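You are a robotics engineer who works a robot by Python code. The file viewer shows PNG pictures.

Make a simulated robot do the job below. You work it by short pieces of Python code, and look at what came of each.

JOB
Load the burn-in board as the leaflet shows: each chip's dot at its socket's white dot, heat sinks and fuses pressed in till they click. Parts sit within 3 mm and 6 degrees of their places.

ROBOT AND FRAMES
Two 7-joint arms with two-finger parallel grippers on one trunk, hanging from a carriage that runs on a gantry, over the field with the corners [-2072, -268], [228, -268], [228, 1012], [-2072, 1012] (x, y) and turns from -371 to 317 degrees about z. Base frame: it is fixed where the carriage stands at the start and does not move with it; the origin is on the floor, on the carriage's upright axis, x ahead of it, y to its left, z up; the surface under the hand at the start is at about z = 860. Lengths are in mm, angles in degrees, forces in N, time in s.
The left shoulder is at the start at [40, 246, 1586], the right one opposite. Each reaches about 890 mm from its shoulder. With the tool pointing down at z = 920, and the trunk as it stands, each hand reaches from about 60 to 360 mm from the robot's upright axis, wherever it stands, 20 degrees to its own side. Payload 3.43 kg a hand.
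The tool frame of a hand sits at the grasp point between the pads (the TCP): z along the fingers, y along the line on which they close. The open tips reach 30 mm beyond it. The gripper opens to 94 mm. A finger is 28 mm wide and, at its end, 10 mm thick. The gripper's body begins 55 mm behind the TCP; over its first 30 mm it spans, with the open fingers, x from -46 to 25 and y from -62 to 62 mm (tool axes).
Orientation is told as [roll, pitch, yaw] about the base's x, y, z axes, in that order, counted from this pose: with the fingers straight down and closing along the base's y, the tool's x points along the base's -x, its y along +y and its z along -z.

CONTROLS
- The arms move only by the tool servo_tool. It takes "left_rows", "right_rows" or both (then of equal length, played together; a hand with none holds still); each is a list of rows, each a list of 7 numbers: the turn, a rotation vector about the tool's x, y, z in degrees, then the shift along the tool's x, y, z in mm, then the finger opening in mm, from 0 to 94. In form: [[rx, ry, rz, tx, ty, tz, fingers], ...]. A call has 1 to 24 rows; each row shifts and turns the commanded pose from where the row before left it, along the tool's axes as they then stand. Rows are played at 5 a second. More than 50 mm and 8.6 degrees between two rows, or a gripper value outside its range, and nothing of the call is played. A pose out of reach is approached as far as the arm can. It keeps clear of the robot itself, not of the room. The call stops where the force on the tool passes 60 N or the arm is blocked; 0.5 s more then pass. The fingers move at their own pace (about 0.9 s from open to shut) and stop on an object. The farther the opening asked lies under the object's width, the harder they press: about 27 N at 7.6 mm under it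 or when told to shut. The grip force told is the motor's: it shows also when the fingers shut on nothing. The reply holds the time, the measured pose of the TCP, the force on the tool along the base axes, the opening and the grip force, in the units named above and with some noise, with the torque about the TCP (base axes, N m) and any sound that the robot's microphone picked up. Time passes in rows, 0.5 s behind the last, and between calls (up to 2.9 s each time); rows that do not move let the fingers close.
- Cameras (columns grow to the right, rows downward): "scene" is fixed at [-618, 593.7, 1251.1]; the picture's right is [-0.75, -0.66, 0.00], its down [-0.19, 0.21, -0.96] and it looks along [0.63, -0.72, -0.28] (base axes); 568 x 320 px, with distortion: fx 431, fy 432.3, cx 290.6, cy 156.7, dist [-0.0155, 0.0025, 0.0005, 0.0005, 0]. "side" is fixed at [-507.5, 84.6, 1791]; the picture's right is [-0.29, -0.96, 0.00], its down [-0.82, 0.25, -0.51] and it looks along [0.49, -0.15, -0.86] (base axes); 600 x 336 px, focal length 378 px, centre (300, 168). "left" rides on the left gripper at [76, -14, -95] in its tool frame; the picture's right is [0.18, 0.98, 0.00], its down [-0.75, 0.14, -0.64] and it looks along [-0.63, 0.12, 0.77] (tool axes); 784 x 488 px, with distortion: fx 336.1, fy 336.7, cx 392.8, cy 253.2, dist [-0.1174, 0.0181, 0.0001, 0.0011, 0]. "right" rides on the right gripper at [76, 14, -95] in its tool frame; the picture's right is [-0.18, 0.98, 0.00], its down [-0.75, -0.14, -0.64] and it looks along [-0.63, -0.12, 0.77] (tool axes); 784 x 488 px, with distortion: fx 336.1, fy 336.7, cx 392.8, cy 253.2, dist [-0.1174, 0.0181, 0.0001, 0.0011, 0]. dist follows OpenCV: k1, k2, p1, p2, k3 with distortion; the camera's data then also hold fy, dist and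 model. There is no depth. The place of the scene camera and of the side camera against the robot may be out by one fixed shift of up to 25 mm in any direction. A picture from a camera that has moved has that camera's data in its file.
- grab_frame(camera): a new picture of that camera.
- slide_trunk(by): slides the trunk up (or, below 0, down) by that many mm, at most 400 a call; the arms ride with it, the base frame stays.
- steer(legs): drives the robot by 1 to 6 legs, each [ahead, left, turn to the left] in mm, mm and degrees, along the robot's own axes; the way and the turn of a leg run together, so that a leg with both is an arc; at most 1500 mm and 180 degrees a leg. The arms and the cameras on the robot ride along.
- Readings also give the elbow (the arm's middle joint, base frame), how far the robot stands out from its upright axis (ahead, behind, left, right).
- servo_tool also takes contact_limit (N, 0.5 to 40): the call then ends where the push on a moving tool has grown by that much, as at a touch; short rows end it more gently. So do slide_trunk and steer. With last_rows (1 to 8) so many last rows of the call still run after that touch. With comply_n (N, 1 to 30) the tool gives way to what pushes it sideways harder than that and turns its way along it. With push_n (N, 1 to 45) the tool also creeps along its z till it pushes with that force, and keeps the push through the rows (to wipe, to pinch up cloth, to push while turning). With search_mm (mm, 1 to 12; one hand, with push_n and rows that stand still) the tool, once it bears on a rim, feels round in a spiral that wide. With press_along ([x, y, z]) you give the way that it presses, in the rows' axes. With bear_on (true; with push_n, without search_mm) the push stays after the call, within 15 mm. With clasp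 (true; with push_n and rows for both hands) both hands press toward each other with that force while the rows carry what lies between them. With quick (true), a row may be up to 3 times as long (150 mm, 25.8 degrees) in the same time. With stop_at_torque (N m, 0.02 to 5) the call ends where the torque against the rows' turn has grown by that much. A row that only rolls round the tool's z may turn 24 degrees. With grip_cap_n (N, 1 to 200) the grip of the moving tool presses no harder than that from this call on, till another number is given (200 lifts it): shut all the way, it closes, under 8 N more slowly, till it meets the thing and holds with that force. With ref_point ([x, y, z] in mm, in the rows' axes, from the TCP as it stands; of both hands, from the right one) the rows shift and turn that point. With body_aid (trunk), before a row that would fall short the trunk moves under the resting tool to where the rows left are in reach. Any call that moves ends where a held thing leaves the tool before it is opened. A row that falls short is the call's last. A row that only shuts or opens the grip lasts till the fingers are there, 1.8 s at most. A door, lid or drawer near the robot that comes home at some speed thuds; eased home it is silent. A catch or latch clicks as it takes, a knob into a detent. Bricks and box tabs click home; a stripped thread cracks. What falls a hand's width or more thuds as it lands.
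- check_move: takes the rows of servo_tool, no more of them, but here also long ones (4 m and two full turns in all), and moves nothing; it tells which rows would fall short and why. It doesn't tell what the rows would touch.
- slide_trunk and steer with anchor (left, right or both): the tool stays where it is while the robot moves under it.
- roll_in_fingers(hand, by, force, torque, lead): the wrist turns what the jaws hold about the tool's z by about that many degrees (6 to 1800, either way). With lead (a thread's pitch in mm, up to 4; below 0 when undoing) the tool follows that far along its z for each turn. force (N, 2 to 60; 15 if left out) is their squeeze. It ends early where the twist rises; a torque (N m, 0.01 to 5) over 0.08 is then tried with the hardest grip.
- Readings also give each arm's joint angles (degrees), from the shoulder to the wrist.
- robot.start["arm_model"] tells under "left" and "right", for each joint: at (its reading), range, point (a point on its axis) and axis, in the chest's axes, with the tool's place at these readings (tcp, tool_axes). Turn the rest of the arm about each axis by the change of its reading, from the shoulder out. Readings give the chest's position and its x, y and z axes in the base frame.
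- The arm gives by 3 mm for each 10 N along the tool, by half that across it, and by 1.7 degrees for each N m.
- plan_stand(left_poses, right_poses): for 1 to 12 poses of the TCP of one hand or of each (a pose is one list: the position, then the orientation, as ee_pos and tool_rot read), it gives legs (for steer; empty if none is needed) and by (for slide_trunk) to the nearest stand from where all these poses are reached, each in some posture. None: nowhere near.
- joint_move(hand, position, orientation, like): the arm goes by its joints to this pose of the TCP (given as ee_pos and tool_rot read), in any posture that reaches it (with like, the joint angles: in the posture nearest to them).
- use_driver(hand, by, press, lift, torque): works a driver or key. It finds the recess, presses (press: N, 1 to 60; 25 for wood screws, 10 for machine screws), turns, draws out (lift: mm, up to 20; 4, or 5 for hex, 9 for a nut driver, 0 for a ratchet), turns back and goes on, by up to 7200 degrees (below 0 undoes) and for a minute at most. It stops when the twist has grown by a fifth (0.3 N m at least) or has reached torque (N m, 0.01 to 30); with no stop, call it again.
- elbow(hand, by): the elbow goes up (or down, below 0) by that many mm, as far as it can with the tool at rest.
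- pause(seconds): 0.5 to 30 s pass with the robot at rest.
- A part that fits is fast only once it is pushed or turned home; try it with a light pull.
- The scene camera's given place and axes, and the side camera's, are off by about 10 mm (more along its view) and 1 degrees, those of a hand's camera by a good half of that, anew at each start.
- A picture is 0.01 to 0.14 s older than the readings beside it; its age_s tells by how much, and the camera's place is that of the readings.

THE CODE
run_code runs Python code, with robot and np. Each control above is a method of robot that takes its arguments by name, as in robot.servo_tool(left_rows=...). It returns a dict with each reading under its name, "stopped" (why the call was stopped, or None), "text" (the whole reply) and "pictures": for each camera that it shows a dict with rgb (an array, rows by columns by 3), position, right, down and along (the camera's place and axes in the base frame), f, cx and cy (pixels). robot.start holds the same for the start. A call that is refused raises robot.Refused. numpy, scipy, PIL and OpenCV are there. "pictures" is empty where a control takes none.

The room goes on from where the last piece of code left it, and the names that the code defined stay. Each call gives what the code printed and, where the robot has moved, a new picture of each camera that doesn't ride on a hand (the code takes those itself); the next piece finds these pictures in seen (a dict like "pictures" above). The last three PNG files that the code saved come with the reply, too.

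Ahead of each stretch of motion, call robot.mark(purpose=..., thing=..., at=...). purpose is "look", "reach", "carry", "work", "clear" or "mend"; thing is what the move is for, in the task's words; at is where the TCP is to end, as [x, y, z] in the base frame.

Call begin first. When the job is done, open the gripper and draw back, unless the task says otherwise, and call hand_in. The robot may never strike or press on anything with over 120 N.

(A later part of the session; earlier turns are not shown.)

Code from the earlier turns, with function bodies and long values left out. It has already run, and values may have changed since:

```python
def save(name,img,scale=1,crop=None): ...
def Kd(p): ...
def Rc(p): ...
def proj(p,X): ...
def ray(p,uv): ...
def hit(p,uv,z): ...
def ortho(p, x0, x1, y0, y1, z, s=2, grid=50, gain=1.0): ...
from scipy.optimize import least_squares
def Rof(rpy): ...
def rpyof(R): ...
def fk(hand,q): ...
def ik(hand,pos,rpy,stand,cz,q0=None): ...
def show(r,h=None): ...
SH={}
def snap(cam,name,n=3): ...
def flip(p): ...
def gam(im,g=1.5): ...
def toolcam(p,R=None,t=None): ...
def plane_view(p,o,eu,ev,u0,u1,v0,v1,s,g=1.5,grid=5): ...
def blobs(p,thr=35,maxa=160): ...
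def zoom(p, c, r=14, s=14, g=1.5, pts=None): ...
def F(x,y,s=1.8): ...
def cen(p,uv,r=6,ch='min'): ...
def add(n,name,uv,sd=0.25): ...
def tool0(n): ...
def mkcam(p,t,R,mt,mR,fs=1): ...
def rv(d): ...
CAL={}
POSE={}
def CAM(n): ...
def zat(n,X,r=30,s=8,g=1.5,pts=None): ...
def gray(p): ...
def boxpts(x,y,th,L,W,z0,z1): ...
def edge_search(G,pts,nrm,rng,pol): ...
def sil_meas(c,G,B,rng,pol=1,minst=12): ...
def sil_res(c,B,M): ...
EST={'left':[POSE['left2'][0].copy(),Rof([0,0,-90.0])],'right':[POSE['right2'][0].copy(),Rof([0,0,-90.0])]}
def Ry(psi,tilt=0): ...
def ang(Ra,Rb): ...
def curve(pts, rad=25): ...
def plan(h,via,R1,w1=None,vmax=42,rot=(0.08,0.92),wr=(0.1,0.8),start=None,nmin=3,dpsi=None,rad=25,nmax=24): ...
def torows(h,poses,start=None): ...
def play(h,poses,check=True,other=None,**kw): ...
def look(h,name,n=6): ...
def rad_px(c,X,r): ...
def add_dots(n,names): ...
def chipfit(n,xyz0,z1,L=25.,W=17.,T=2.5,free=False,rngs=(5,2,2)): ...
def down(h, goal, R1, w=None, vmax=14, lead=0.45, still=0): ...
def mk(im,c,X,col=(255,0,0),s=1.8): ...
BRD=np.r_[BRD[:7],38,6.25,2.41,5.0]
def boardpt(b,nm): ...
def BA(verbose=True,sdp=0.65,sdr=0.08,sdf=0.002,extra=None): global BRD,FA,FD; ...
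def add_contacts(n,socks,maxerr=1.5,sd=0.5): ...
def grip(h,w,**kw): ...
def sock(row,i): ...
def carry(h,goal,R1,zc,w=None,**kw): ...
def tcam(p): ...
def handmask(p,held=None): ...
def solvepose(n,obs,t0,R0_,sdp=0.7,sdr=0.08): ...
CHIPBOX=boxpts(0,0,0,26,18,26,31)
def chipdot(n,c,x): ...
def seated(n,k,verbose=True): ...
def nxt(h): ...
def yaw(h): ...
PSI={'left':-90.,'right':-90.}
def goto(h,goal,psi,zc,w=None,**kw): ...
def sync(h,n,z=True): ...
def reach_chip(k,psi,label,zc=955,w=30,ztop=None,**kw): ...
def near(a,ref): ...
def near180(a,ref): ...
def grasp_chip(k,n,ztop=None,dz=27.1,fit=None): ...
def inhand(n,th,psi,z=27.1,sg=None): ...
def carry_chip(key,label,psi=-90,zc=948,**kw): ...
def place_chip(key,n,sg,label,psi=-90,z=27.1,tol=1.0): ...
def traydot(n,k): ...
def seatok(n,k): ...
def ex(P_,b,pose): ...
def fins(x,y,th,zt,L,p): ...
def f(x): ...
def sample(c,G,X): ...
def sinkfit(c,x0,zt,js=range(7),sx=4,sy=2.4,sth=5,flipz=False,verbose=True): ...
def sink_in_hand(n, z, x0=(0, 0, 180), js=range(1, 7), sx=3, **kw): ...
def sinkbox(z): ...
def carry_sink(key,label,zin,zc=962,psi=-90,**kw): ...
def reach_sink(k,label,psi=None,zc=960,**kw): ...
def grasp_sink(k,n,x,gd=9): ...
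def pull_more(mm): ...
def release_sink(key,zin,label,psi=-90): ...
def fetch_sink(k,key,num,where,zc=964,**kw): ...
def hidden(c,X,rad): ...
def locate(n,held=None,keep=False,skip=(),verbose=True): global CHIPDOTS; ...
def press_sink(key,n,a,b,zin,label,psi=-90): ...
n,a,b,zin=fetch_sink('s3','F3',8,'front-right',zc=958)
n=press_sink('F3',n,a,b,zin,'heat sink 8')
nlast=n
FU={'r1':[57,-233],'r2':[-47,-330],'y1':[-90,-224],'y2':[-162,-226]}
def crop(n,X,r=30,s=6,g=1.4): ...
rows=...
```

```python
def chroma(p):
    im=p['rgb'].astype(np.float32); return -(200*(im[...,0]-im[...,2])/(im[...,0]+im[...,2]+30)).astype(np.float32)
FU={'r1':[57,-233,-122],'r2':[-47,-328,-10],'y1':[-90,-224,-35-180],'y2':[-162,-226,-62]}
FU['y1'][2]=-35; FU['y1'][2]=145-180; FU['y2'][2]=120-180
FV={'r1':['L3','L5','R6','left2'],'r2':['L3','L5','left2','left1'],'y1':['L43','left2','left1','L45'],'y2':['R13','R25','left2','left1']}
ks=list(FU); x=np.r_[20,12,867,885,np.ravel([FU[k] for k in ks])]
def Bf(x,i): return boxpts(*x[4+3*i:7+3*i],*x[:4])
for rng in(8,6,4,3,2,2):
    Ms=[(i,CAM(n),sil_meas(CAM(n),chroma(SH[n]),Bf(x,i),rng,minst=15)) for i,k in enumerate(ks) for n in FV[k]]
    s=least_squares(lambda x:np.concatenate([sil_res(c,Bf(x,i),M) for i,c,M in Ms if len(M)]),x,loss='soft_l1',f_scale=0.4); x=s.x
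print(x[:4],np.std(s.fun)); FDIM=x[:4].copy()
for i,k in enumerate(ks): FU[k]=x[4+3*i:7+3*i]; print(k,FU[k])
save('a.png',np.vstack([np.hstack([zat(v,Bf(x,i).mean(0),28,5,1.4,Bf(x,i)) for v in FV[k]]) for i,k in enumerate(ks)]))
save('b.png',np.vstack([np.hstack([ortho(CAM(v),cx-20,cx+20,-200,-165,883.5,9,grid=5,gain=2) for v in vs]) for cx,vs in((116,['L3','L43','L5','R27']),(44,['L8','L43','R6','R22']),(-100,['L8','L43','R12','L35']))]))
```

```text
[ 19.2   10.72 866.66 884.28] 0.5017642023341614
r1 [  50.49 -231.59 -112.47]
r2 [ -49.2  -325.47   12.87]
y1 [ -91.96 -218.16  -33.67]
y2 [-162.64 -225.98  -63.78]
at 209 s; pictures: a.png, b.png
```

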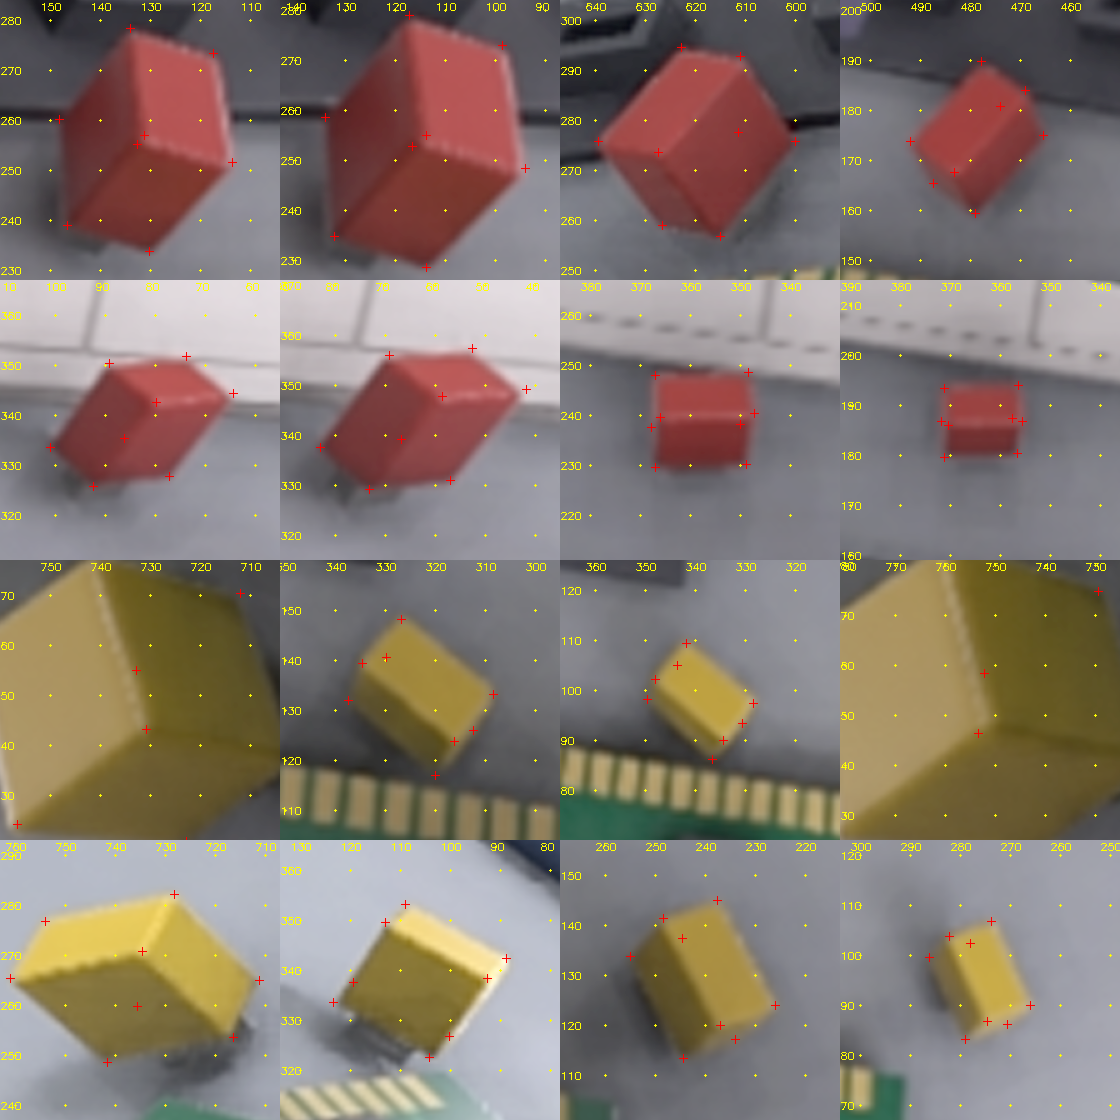

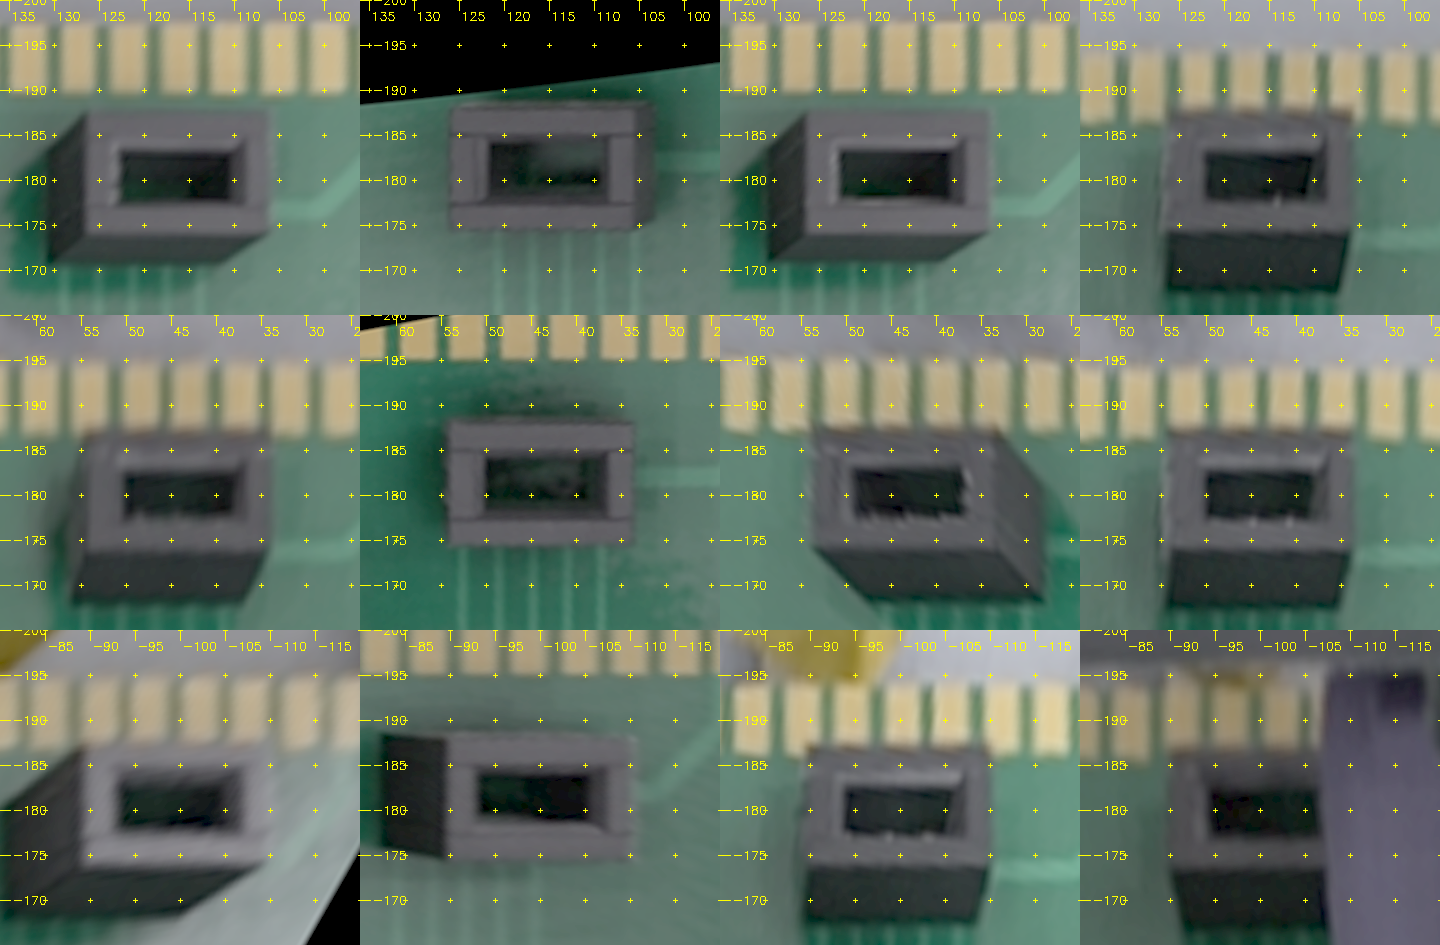

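```python
def green(p):
    im=p['rgb'].astype(np.float32); return (im[...,1]-np.maximum(im[...,0],im[...,2]*0.9)).astype(np.float32)*2
HD=np.array([20.5,13.8,7.4,-98.1,0.])
def hold(i,H=None):
    H=HD if H is None else H
    return np.array(BRD[:3])+rv([0,0,BRD[3]])@np.array([(1.5-i)*72+H[4],H[3],0])
def hbox(i,H=None):
    H=HD if H is None else H; o=hold(i,H); return boxpts(o[0],o[1],BRD[3],H[0],H[1],o[2],o[2]+H[2])
def hmeas(n,i,rng,mask,H=None):
    c=CAM(n); B=hbox(i,H); uv=proj(c,B)
    if uv.min()<3 or uv[:,0].max()>780: return np.zeros((0,7))
    M=sil_meas(c,gray(SH[n]),B,rng,pol=1,minst=10)
    if not len(M): return np.zeros((0,7))
    Gn=green(SH[n]); ok=[]
    for m in M:
        u,v=np.round(m[3:5]+2.5*m[5:7]).astype(int); u2,v2=np.round(m[3:5]-2.5*m[5:7]).astype(int)
        ok.append(0<=v<488 and 0<=u<784 and not mask[v,u] and not mask[v2,u2] and Gn[v,u]>25 and Gn[v2,u2]<22)
    return M[np.array(ok)]
views=['L3','L5','L8','L9','L43','R6','R15','R20','R25','R17','R22']
MK={n:handmask(SH[n],sinkbox(21) if n[0]=='R' else CHIPBOX) for n in views}
x=HD.copy()
for rng in(3,2,2):
    Ms=[(i,CAM(n),hmeas(n,i,rng,MK[n],x),n) for i in range(4) for n in views]
    s=least_squares(lambda x:np.concatenate([sil_res(c,hbox(i,x),M) for i,c,M,_ in Ms if len(M)]),x,loss='soft_l1',f_scale=0.3); x=s.x
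print(x,np.std(s.fun),len(s.fun)); HD=x
print([(n,i,len(M),round(float(np.abs(sil_res(c,hbox(i),M)).mean()),2)) for i,c,M,n in Ms if len(M)])
print(hold(0),hold(3))
```

```text
[ 20.68  13.78   7.56 -98.04   0.08] 0.33943936960054993 768
[('L3', 0, 36, 0.2), ('L5', 0, 42, 0.25), ('L8', 0, 8, 0.08), ('L9', 0, 7, 0.21), ('R6', 0, 35, 0.14), ('R15', 0, 36, 0.17), ('R20', 0, 30, 0.23), ('R25', 0, 5, 0.89), ('R17', 0, 43, 0.14), ('R22', 0, 18, 0.24), ('L3', 1, 30, 0.18), ('L5', 1, 16, 0.35), ('L8', 1, 30, 0.15), ('L9', 1, 27, 0.12), ('R6', 1, 38, 0.13), ('R15', 1, 31, 0.18), ('R20', 1, 8, 0.51), ('R17', 1, 18, 0.13), ('R22', 1, 33, 0.24), ('L8', 2, 32, 0.26), ('L9', 2, 33, 0.21), ('L43', 2, 3, 0.9), ('R6', 2, 29, 0.12), ('R15', 2, 8, 0.47), ('R25', 2, 34, 0.48), ('R17', 2, 31, 0.27), ('L8', 3, 9, 0.14), ('L43', 3, 3, 0.23), ('R6', 3, 10, 0.38), ('R20', 3, 31, 0.23), ('R25', 3, 28, 0.38), ('R22', 3, 26, 0.24)]
[ 115.95 -181.19  875.4 ] [-100.05 -181.2   875.4 ]
at 209 s; pictures: none, as the robot has not moved
```

```python
def locate2(n,held=None,holders=range(4),verbose=True):
    t,R=locate(n,held,verbose=verbose); p=SH[n]; t0,R0_=tool0(n); mask=handmask(p,held); t1=t.copy()
    # dots found by locate stay in as a prior on the pose
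    for rng in(3,2):
        Ms=[(i,hmeas(n,i,rng,mask)) for i in holders]; Ms=[(i,M) for i,M in Ms if len(M)>5]
        if not Ms: return t,R
        def f(x):
            c=mkcam(p,t1+x[:3],rv(x[3:])@R,*CAL[p['cam']])
            return np.concatenate([sil_res(c,hbox(i),M)/0.7 for i,M in Ms]+[x[:3]/0.6,x[3:]/0.06])
        s=least_squares(f,np.zeros(6),loss='soft_l1',f_scale=1); POSE[n]=(t1+s.x[:3],rv(s.x[3:])@R)
    print(n,'holders',[(i,len(M)) for i,M in Ms],'rms',(0.7*s.fun[:-6].std()).round(2),'shift',s.x[:3],'pose',POSE[n][0]); return POSE[n]
def fusefit(n,x0,z0=None,z1=None,rngs=(6,3,2),c=None,mask=None):
    c=CAM(n) if c is None else c; G=chroma(SH[n]); x=np.array(x0,float)
    z0=FDIM[2] if z0 is None else z0; z1=FDIM[3] if z1 is None else z1
    B=lambda x:boxpts(*x,FDIM[0],FDIM[1],z0,z1)
    for rng in rngs:
        M=sil_meas(c,G,B(x),rng,minst=15); s=least_squares(lambda x:sil_res(c,B(x),M),x,loss='soft_l1',f_scale=0.3); x=s.x
    return x,np.std(s.fun),len(M),B(x)
FREE=[0,1,2,3]
def reach_fuse(k,psi,label,zc=958,**kw):
    x,y,th=FU[k]; zt=FDIM[3]; robot.mark(purpose='reach',thing=label,at=[x,y,zt+22.5])
    goto('right',[x,y,zt+30+14],psi,zc,32,**{**dict(vmax=40,rot=(0.15,0.92),wr=(0.2,0.8),rad=15),**kw})
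    n=nxt('right'); look('right',n); locate2(n,holders=FREE)
    xx,e,m,B=fusefit(n,FU[k]); print('fuse',xx,e,m,'expected',FU[k])
    save('n.png',zat(n,[x,y,zt],55,7,1.4,B)); return n,xx
n=nlast
n,xx=reach_fuse('y2',FU['y2'][2]-90,'yellow fuse 1')
save('l.png',gam(flip(SH[n]),1.3),1.4)
```

```text
right pos [-163.9, -226.5, 929.3] rot [0.1, -0.2, -153.7] F [-0.3, 0.3, -0.5] M [0.02, -0.02, 0.02] w 31.6 g 0.1
t 212.0 stopped None
  > right joints allow a turn about the tool's z of: [160.0, -310.0]
   rows 13 meas-cmd [-1.3 -0.5  1. ] [-0.18  0.14  0.08] q [2.3, 1.7, -18.6, 90.8, 44.0, -93.2, 38.3]
R48 tool0 [-162.7  -225.94  928.52] -cmd [-0.06  0.03  0.24]
R48 pose [-162.7  -225.94  928.52] [   0.08   -0.12 -153.69] -read [0. 0. 0.] -cmd [-0.06  0.03  0.24]
fuse [-162.16 -225.42  -64.81] 0.3573674897385272 72 expected [-162.64 -225.98  -63.78]
at 212 s; pictures: scene, side, n.png, l.png
```

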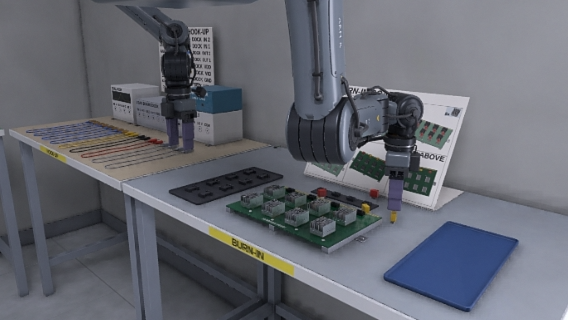

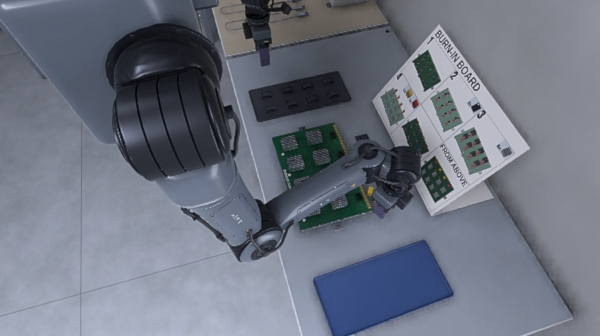

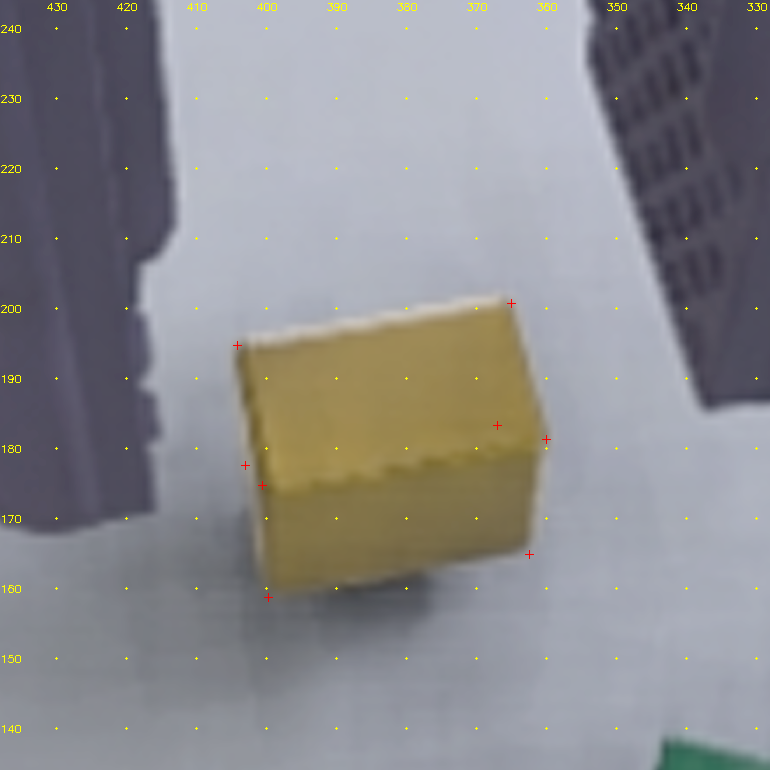

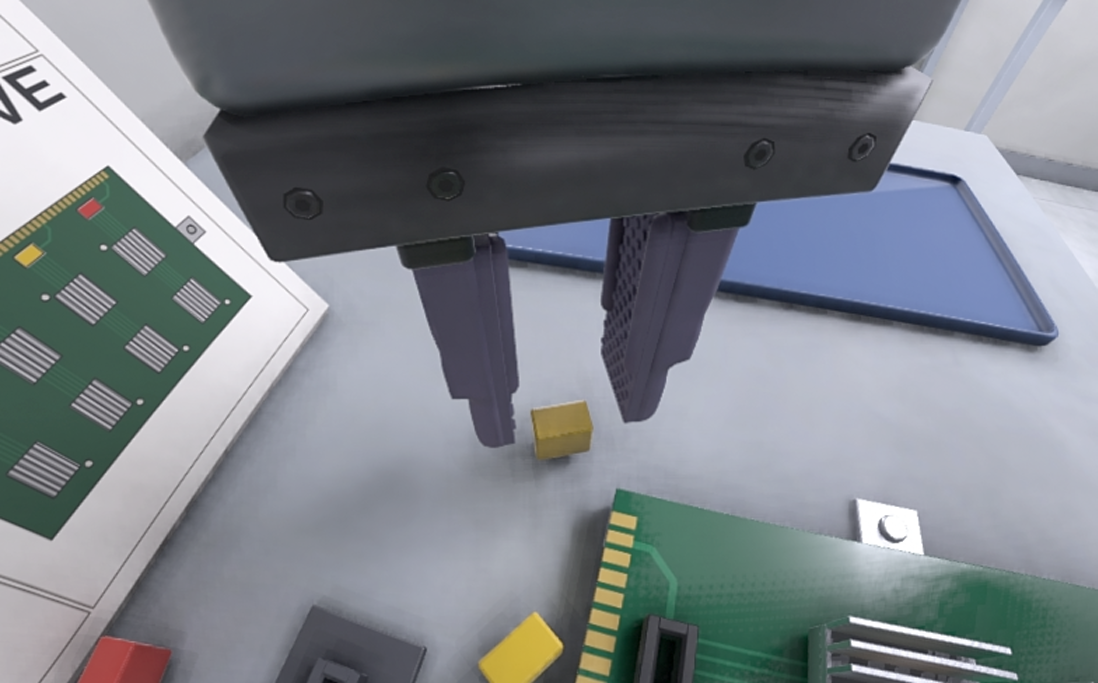

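```python
FH=FDIM[3]-FDIM[2]
def fuse_in_hand(n,zin,show=True):
    # along the tool's x: far top edge, near top edge and near bottom edge, taken between the fingers
    q=tcam(SH[n]); G=chroma(SH[n]); Y=gray(SH[n]); W=FDIM[1]; out=[]
    ys=np.linspace(-6,3,10)
    for x0,z,img,pol in((-W/2,zin,G,-1),(W/2,zin,Y,0),(W/2,zin+FH,G,1)):
        xs=x0+np.arange(-3.6,3.61,0.1); A,B=np.meshgrid(xs,ys)
        pr=sample(q,img,np.stack([A,B,np.full_like(A,z)],-1)).mean(0); d=pr[10:]-pr[:-10]; d=np.abs(d) if pol==0 else d*pol; xx=xs[5:-5]
        k=np.argmax(d); w=np.clip(d-0.6*d[k],0,None)*(np.abs(xx-xx[k])<1); out.append(((w*xx).sum()/w.sum()-x0,d[k]))
    out=np.array(out); print(n,'fuse in hand: far top, near top, near bottom',out[:,0],'strength',out[:,1].round(0))
    if show: save('n.png',zoom(q,proj(q,[4,0,zin+12]),55,7,1.5,proj(q,boxpts(out[[0,2],0].mean(),0,90,FDIM[0],W,zin,zin+FH))))
    return out[:,0]
def grasp_fuse(k,n,xx,gd):
    zt=FDIM[3]; sync('right',n); psi=near180(xx[2]+90,PSI['right'])
    r=play('right',down('right',[xx[0],xx[1],zt+30-gd],Ry(psi),vmax=8)); PSI['right']=psi
    n=nxt('right'); look('right',n,3); t,R=locate2(n,holders=FREE,verbose=False); zin=(t[2]+EST['right'][0][2])/2-zt
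    x,e,m,B=fusefit(n,[0,0,90],zin,zin+FH,c=tcam(SH[n]),rngs=(4,2)); print('before closing',x,e,m)
    assert np.abs(x[:2]).max()<2.2 and abs(x[2]-90)<6 and m>30 and r['right_ft_force'][2]<3
    r=grip('right',0); assert 17.5<r['right_width']<20.5,r['right_width']
    n=nxt('right'); look('right',n,3); fuse_in_hand(n,zin); print('zin',zin); return zin
zin=grasp_fuse('y2',n,xx,10)
```

```text
right pos [-163.1, -225.0, 905.5] rot [0.0, 0.0, -154.7] F [0.1, 0.0, 0.6] M [0.02, 0.01, -0.01] w 31.6 g 0.0
t 213.4 stopped None
  > right joints allow a turn about the tool's z of: [70.0, -360.0]
   rows 5 meas-cmd [-0.9  0.4  1.2] [-0.    0.    0.11] q [1.9, -1.6, -15.2, 86.7, 42.8, -88.3, 37.2]
R49 tool0 [-161.86 -224.44  904.8 ] -cmd [0.3  0.97 0.52]
R49 pose [-161.86 -224.44  904.8 ] [   0.07   -0.04 -154.72] -read [0. 0. 0.] -cmd [0.3  0.97 0.52]
before closing [-0.69 -0.12 90.5 ] 0.4461255257219726 82
right pos [-163.1, -224.9, 905.3] rot [0.0, 0.0, -154.7] F [-0.6, -0.6, 0.0] M [0.0, 0.03, 0.02] w 18.7 g 27.1
t 214.4 stopped None
  > right joints allow a turn about the tool's z of: [70.0, -360.0]
   rows 1 meas-cmd [-0.9  0.5  1. ] [-0.    0.    0.11] q [1.9, -1.6, -15.2, 86.6, 42.8, -88.3, 37.2]
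R50 tool0 [-161.86 -224.34  904.6 ] -cmd [0.3  1.07 0.32]
R50 fuse in hand: far top, near top, near bottom [-0.77 -0.96 -1.3 ] strength [27. 21. 39.]
zin 20.259447901503336
at 214 s; pictures: scene, side, n.png
```

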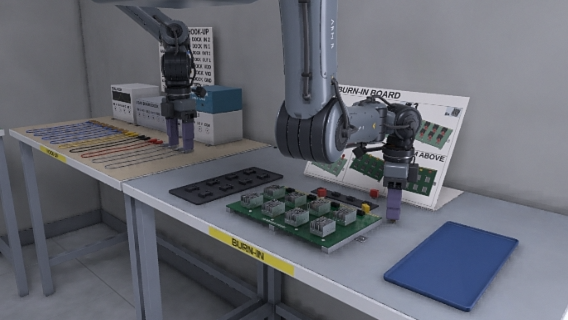

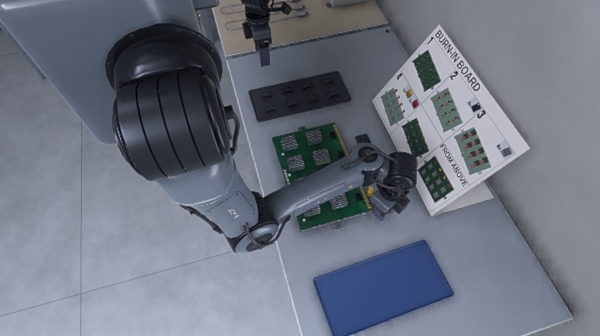

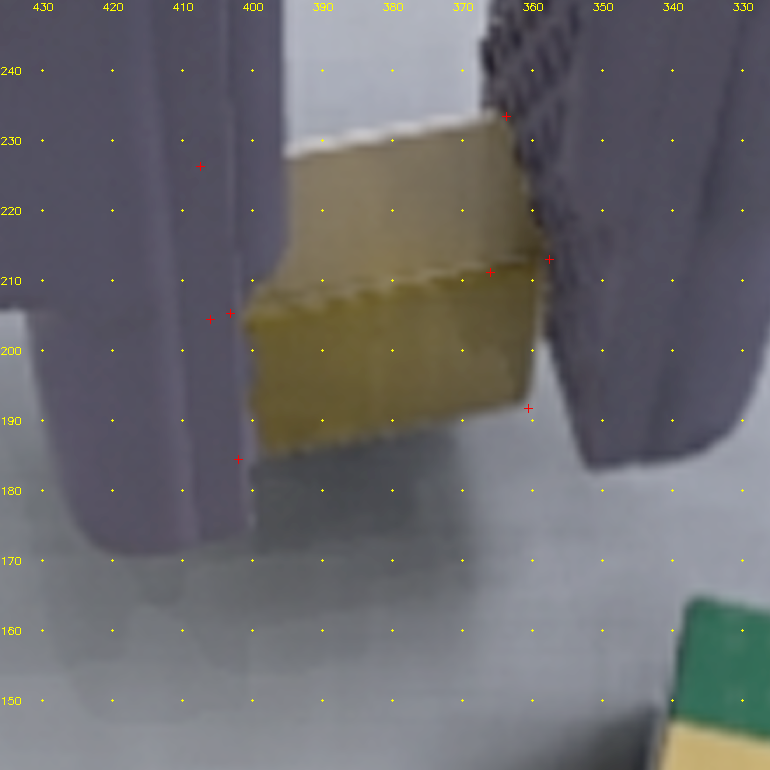

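```python
def fusebox(z): return boxpts(0,0,90,21,15,z-1,z+26)
def carry_fuse(i,label,zin,zc=958,**kw):
    o=hold(i); zh=883+zin+24.7+10
    robot.mark(purpose='carry',thing=label,at=[o[0],o[1],900.5+zin])
    r=goto('right',[o[0],o[1],zh],-90,zc,None,**{**dict(vmax=34,rot=(0.2,0.9),rad=13),**kw}); assert 17.5<r['right_width']<20.5
    n=nxt('right'); look('right',n); locate2(n,fusebox(zin),holders=FREE)
    d=fuse_in_hand(n,zin); q=tcam(SH[n]); c=CAM(n)
    save('n.png',zoom(q,proj(q,[6,0,zin+18]),55,8,1.8,np.vstack([proj(q,boxpts(d[1:].mean(),0,90,FDIM[0],FDIM[1],zin,zin+FH)),proj(c,hbox(i))])))
    return n,d
n,d=carry_fuse(2,'yellow fuse 1 to the third holder',zin)
save('l.png',gam(flip(SH[n]),1.3),1.6)
```

```text
right pos [-27.3, -179.7, 937.6] rot [-0.2, 0.0, -89.8] F [0.4, 0.9, 0.2] M [-0.01, 0.0, -0.03] w 18.7 g 27.1
t 217.5 stopped None
  > right joints allow a turn about the tool's z of: [200.0, -260.0]
   rows 14 meas-cmd [ 0.8  1.5 -0.4] [-0.   0.2  0.2] q [0.9, 1.7, -35.4, 94.4, 22.0, -94.6, 13.4]
R51 tool0 [ -27.53 -180.13  938.28] -cmd [0.52 1.07 0.32]
R51 dots [('B2', [-0.0, 0.0]), ('B3', [0.0, 0.0])] contacts 0 rms 0.02
R51 pose [ -27.52 -180.73  938.31] [ -0.2   0.  -89.9] -read [ 0.02 -0.6   0.04] -cmd [0.54 0.46 0.35]
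R51 holders [(0, 53), (1, 45), (2, 24), (3, 46)] rms 0.29 shift [-0.   -0.1  -0.19] pose [ -27.52 -180.83  938.13]
R51 fuse in hand: far top, near top, near bottom [-0.93 -1.62 -0.76] strength [54. 22. 64.]
at 218 s; pictures: scene, side, n.png, l.png
```

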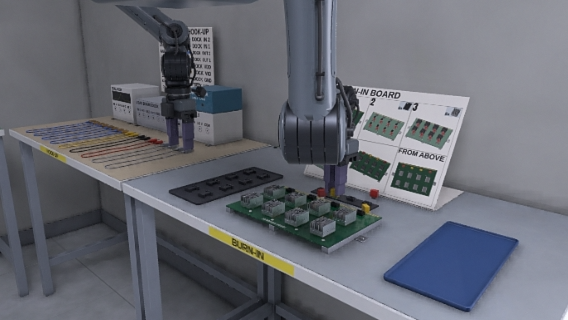

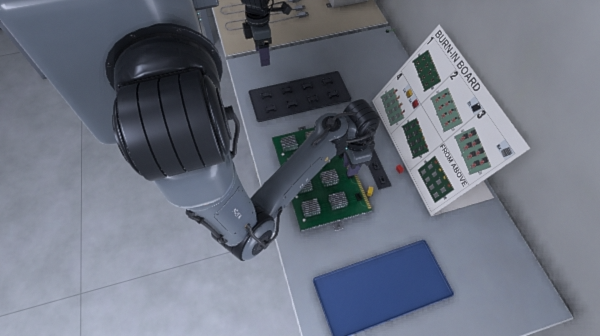

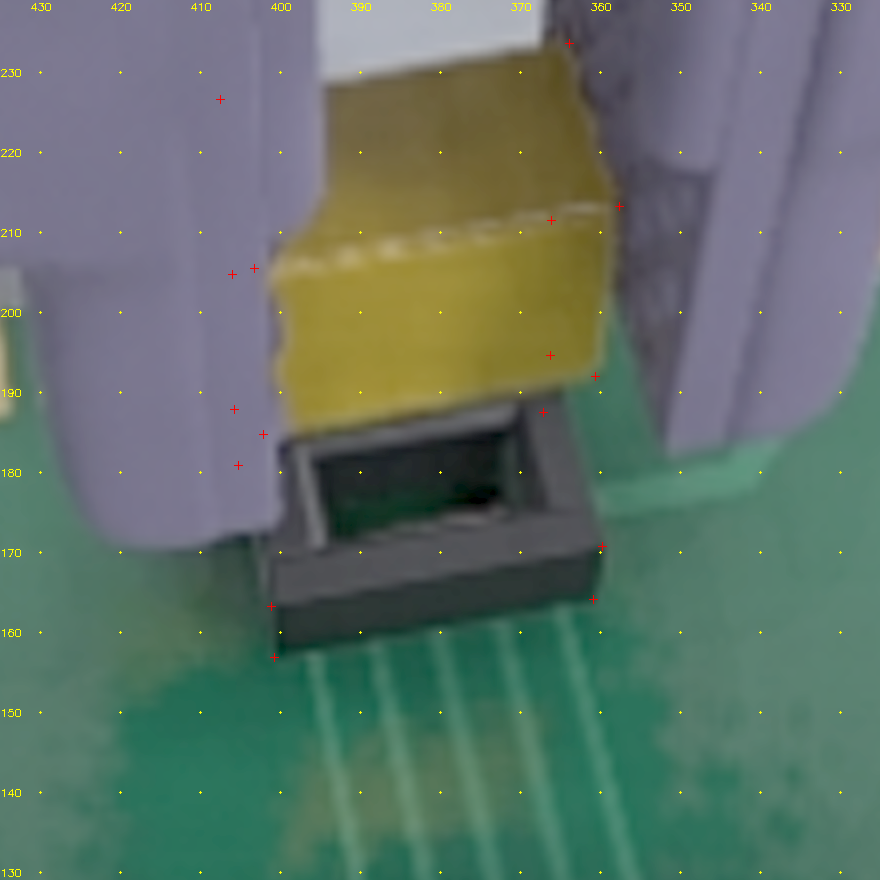

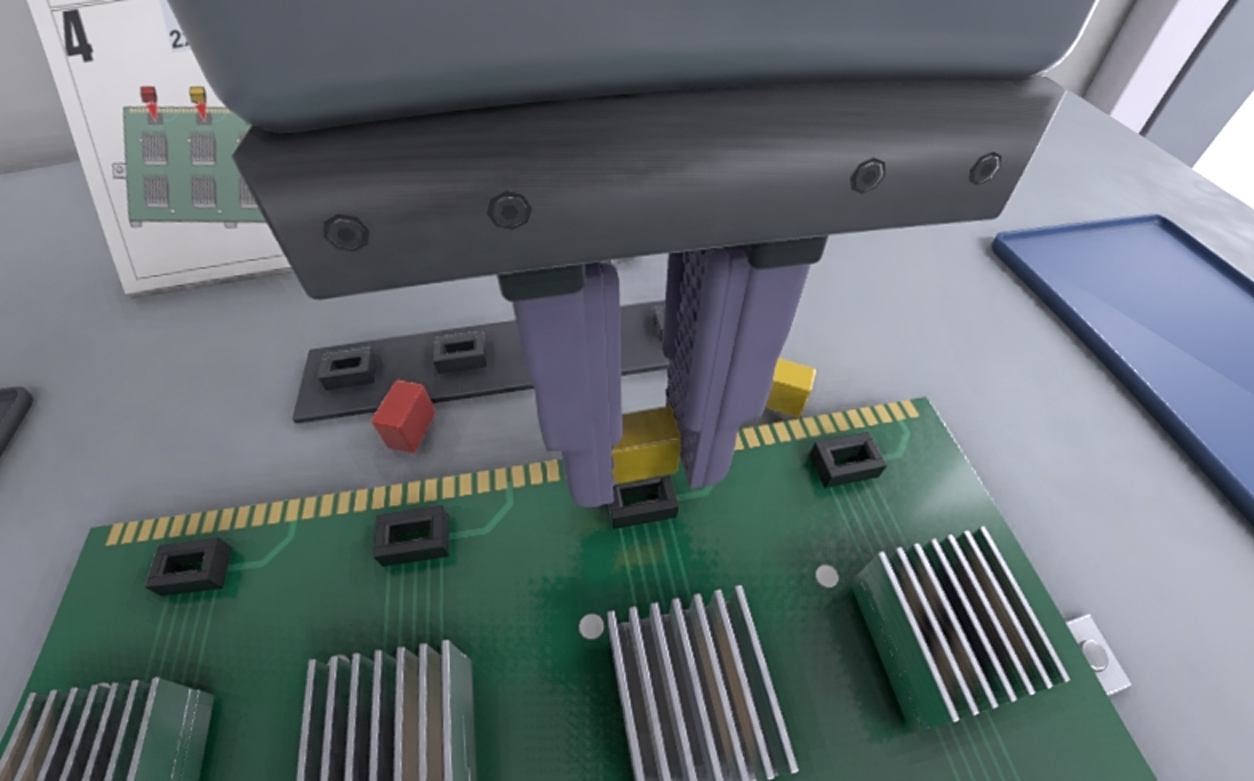

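```python
o=hold(2); sync('right',n); R1=Ry(-90); g=o-R1@np.array([-0.95,-0.1,0]); t0=EST['right'][0]
zc0=883+zin+24.7; print('peg meets the rim at',zc0)
Z=[t0[2]-3,t0[2]-6,zc0+2,zc0+.5]+list(np.arange(zc0-1,zc0-10,-1.3))
r=play('right',[(np.r_[g[:2],z],R1,0) for z in Z],contact_limit=5)
n=nxt('right'); look('right',n); t,R=locate2(n,fusebox(zin),holders=FREE); print('peg depth',zc0-t[2],'off',(t+R@[-0.95,-0.1,45]-o)[:2])
d=fuse_in_hand(n,zin)
```

```text
peg meets the rim at 927.9594479015034
right pos [-27.6, -179.1, 926.6] rot [0.1, -0.3, -89.9] F [-0.4, -0.3, -0.2] M [0.02, -0.01, -0.02] w 18.7 g 26.9
t 219.7 stopped stopped in row 9 (right hand): the force on the tool changed by as much as was asked; the commanded pose now lies on the row's line, as far along as the tool got
  > right joints allow a turn about the tool's z of: [210.0, -270.0]
  > stopped in row 9 (right hand): the force on the tool changed by as much as was asked; the commanded pose now lies on the row's line, as far along as the tool got
   rows 11 meas-cmd [0.4 1.1 7.4] [-0.3 -0.1  0.1] q [0.2, 1.0, -34.6, 93.0, 21.7, -92.3, 12.8]
R52 tool0 [ -27.65 -179.36  926.24] -cmd [0.3  0.88 7.08]
R52 dots [('B3', [-0.0, 0.1])] contacts 0 rms 0.03
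R52 pose [ -27.84 -180.12  926.51] [  0.15  -0.3  -89.97] -read [-0.19 -0.76  0.28] -cmd [0.12 0.12 7.35]
R52 holders [(0, 57), (1, 50), (3, 44)] rms 0.26 shift [0.19 0.05 0.28] pose [ -27.65 -180.07  926.79]
peg depth 1.1660153647167135 off [ 0.41 -0.06]
R52 fuse in hand: far top, near top, near bottom [-0.94 -1.89 -0.05] strength [52. 20. 64.]
at 220 s; pictures: scene, side, n.png
```

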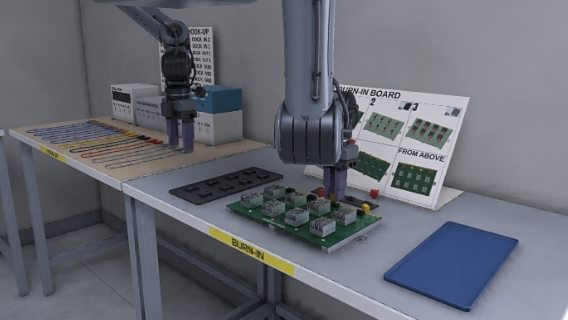

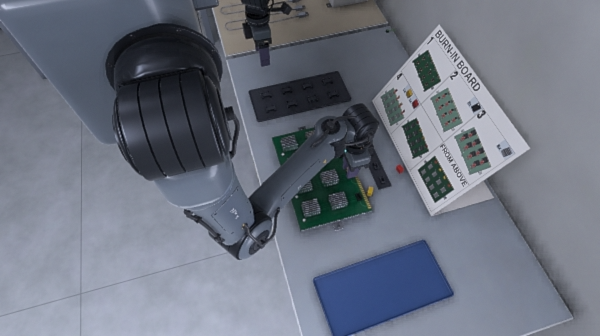

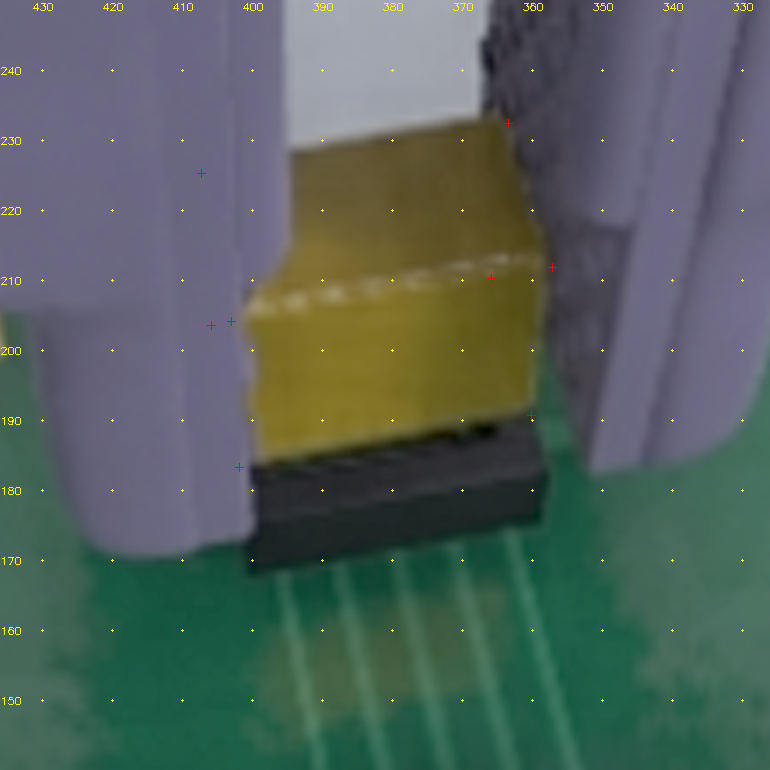

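```python
sync('right',n); EST['right'][1]=Ry(-90)
robot.mark(purpose='work',thing='press yellow fuse 1 in till it clicks',at=[g[0],g[1],921])
t,R=EST['right']
r=play('right',[(t,R,0)]*4,check=False,push_n=18)
n=nxt('right'); look('right',n); t,R=locate2(n,fusebox(zin),holders=FREE); print('peg depth',zc0-t[2],'top z',t[2]-zin,'off',(t+R@[-0.95,-0.1,45]-o)[:2])
d=fuse_in_hand(n,zin)
```

```text
right pos [-28.1, -180.1, 922.4] rot [0.1, -0.3, -89.9] F [-1.6, 5.5, 16.3] M [0.09, 0.04, 0.01] w 18.7 g 26.9
t 220.7 stopped None
  > right joints allow a turn about the tool's z of: [130.0, -280.0]
  > heard: snap
   rows 4 meas-cmd [-0.5 -0.  -4.4] [-0.3 -0.1  0.1] q [0.1, 0.6, -34.2, 91.9, 21.5, -91.4, 12.6]
R53 tool0 [ -28.05 -179.91  921.79] -cmd [-0.4   0.16 -5.01]
R53 dots [('B3', [0.0, -0.0])] contacts 0 rms 0.01
R53 pose [ -27.8  -179.91  921.67] [  0.11  -0.25 -89.9 ] -read [ 0.25  0.01 -0.12] -cmd [-0.16  0.17 -5.12]
R53 holders [(0, 68), (1, 60), (3, 44)] rms 0.19 shift [ 0.05 -0.24 -0.36] pose [ -27.75 -180.14  921.31]
peg depth 6.6483902706423805 top z 901.0516097293577 off [ 0.29 -0.09]
R53 fuse in hand: far top, near top, near bottom [-0.97 -1.92  0.02] strength [51. 19. 68.]
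at 221 s; pictures: scene, side, n.png
```

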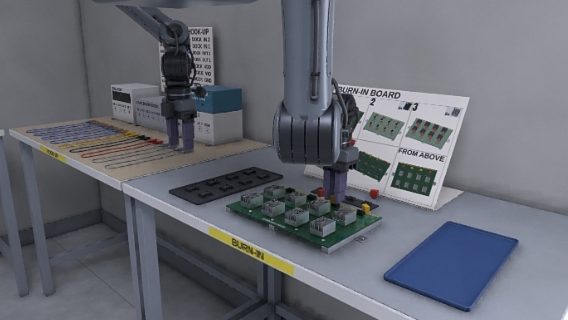

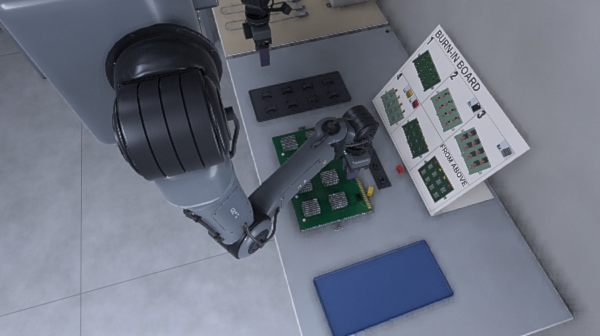

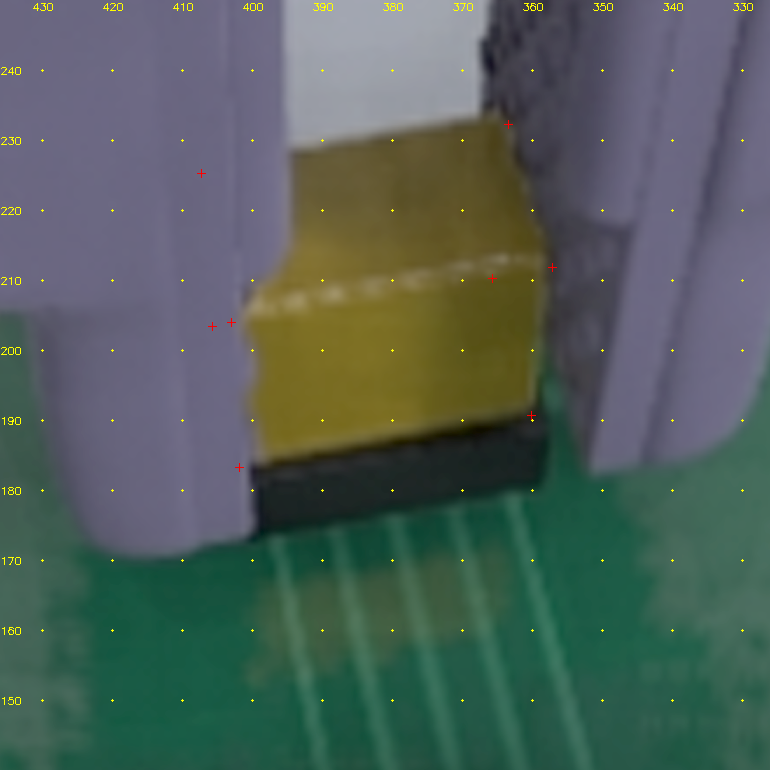

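```python
ZF=901.0
def pull_release_fuse(i,zin,Fz,label):
    o=hold(i)
    robot.mark(purpose='work',thing='check %s with a light pull'%label,at=[o[0],o[1],ZF+zin])
    t,R=EST['right']; up=0.33*Fz+2.2
    r=play('right',[(t+[0,0,up*f],R,0) for f in(.45,.85,1,1,1)],check=False); Fp=r['right_mean force'][2]; print('pull',Fp)
    n=nxt('right'); look('right',n,3); t,R=locate2(n,fusebox(zin),holders=FREE,verbose=False); print('top z',t[2]-zin)
    assert abs(t[2]-zin-ZF)<1.5
    if Fp>-1.8: Fp=pull_more(0.3*(Fp+3.5))
    assert Fp<-1.5
    robot.mark(purpose='clear',thing=label+' in its holder',at=[o[0],o[1],ZF+zin+1])
    grip('right',32); FREE.remove(i)
    n=nxt('right'); look('right',n,4); locate2(n,fusebox(zin),holders=FREE,verbose=False)
    x,e,m,B=fusefit(n,[o[0],o[1],0],ZF-FH,ZF,rngs=(3,2)); print('fuse off',x-[o[0],o[1],0],e,m)
    save('m.png',zat(n,o+[0,0,16],55,5,1.5)); sync('right',n); EST['right'][1]=Ry(-90); return n
n=pull_release_fuse(2,zin,r['right_ft_force'][2],'yellow fuse 1')
n,xx=reach_fuse('y1',FU['y1'][2]-90,'yellow fuse 2',zc=950,vmax=28,rot=(0.3,0.95))
save('l.png',gam(flip(SH[n]),1.3),1.4)
```

```text
right pos [-28.1, -180.1, 922.5] rot [0.1, -0.3, -89.9] F [-1.2, 1.4, -2.4] M [0.02, 0.08, 0.03] w 18.7 g 26.9
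t 221.8 stopped None
  > right joints allow a turn about the tool's z of: [210.0, -270.0]
   rows 5 meas-cmd [ -0.5  -0.  -11.9] [-0.3 -0.1  0.1] q [0.1, 0.7, -34.3, 92.0, 21.6, -91.5, 12.7]
pull -2.17
R54 tool0 [ -27.95 -179.86  921.89] -cmd [ -0.3    0.21 -12.49]
R54 pose [ -27.74 -179.84  921.78] [  0.07  -0.26 -89.91] -read [ 0.21  0.02 -0.11] -cmd [ -0.1    0.24 -12.59]
R54 holders [(0, 59), (1, 49), (3, 46)] rms 0.28 shift [-0.08 -0.2  -0.21] pose [ -27.82 -180.04  921.57]
top z 901.3088356095831
right pos [-26.8, -180.4, 923.1] rot [0.1, -0.3, -89.9] F [0.7, 0.2, -0.1] M [-0.01, 0.01, 0.0] w 32.0 g 0.0
t 222.7 stopped None
  > right joints allow a turn about the tool's z of: [210.0, -270.0]
   rows 1 meas-cmd [  0.8  -0.3 -11.3] [-0.3 -0.1  0.1] q [0.3, 0.8, -34.4, 92.2, 21.6, -91.8, 12.8]
R55 tool0 [ -26.75 -180.31  922.84] -cmd [  0.9   -0.24 -11.54]
R55 pose [ -27.01 -180.86  923.62] [ -0.01  -0.28 -89.95] -read [-0.26 -0.55  0.78] -cmd [  0.64  -0.79 -10.75]
R55 holders [(0, 58), (1, 53), (3, 44)] rms 0.22 shift [-0.03 -0.    0.04] pose [ -27.04 -180.87  923.66]
fuse off [ 0.03  0.58 -0.18] 0.6655384537366296 81
right pos [-92.0, -217.3, 928.1] rot [0.1, 0.0, -123.9] F [1.0, 0.3, -0.1] M [0.0, 0.01, -0.01] w 32.0 g 0.0
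t 224.9 stopped None
  > right joints allow a turn about the tool's z of: [190.0, -290.0]
   rows 9 meas-cmd [-0.   0.9 -0.2] [-0.06 -0.08 -0.23] q [2.4, 0.3, -25.9, 90.3, 33.0, -92.7, 26.7]
R56 tool0 [ -91.67 -216.74  927.74] -cmd [ 0.29  1.41 -0.54]
R56 dots [('B3', [0.0, 0.0])] contacts 0 rms 0.01
R56 pose [ -91.99 -217.34  927.77] [   0.07    0.07 -123.88] -read [-0.32 -0.59  0.03] -cmd [-0.03  0.82 -0.51]
R56 holders [(3, 28)] rms 0.42 shift [ 0.12 -0.2  -0.59] pose [ -91.87 -217.54  927.17]
fuse [ -91.73 -218.51  -33.88] 0.36746282523454254 72 expected [ -91.96 -218.16  -33.67]
at 225 s; pictures: scene, side, m.png, n.png, l.png
```

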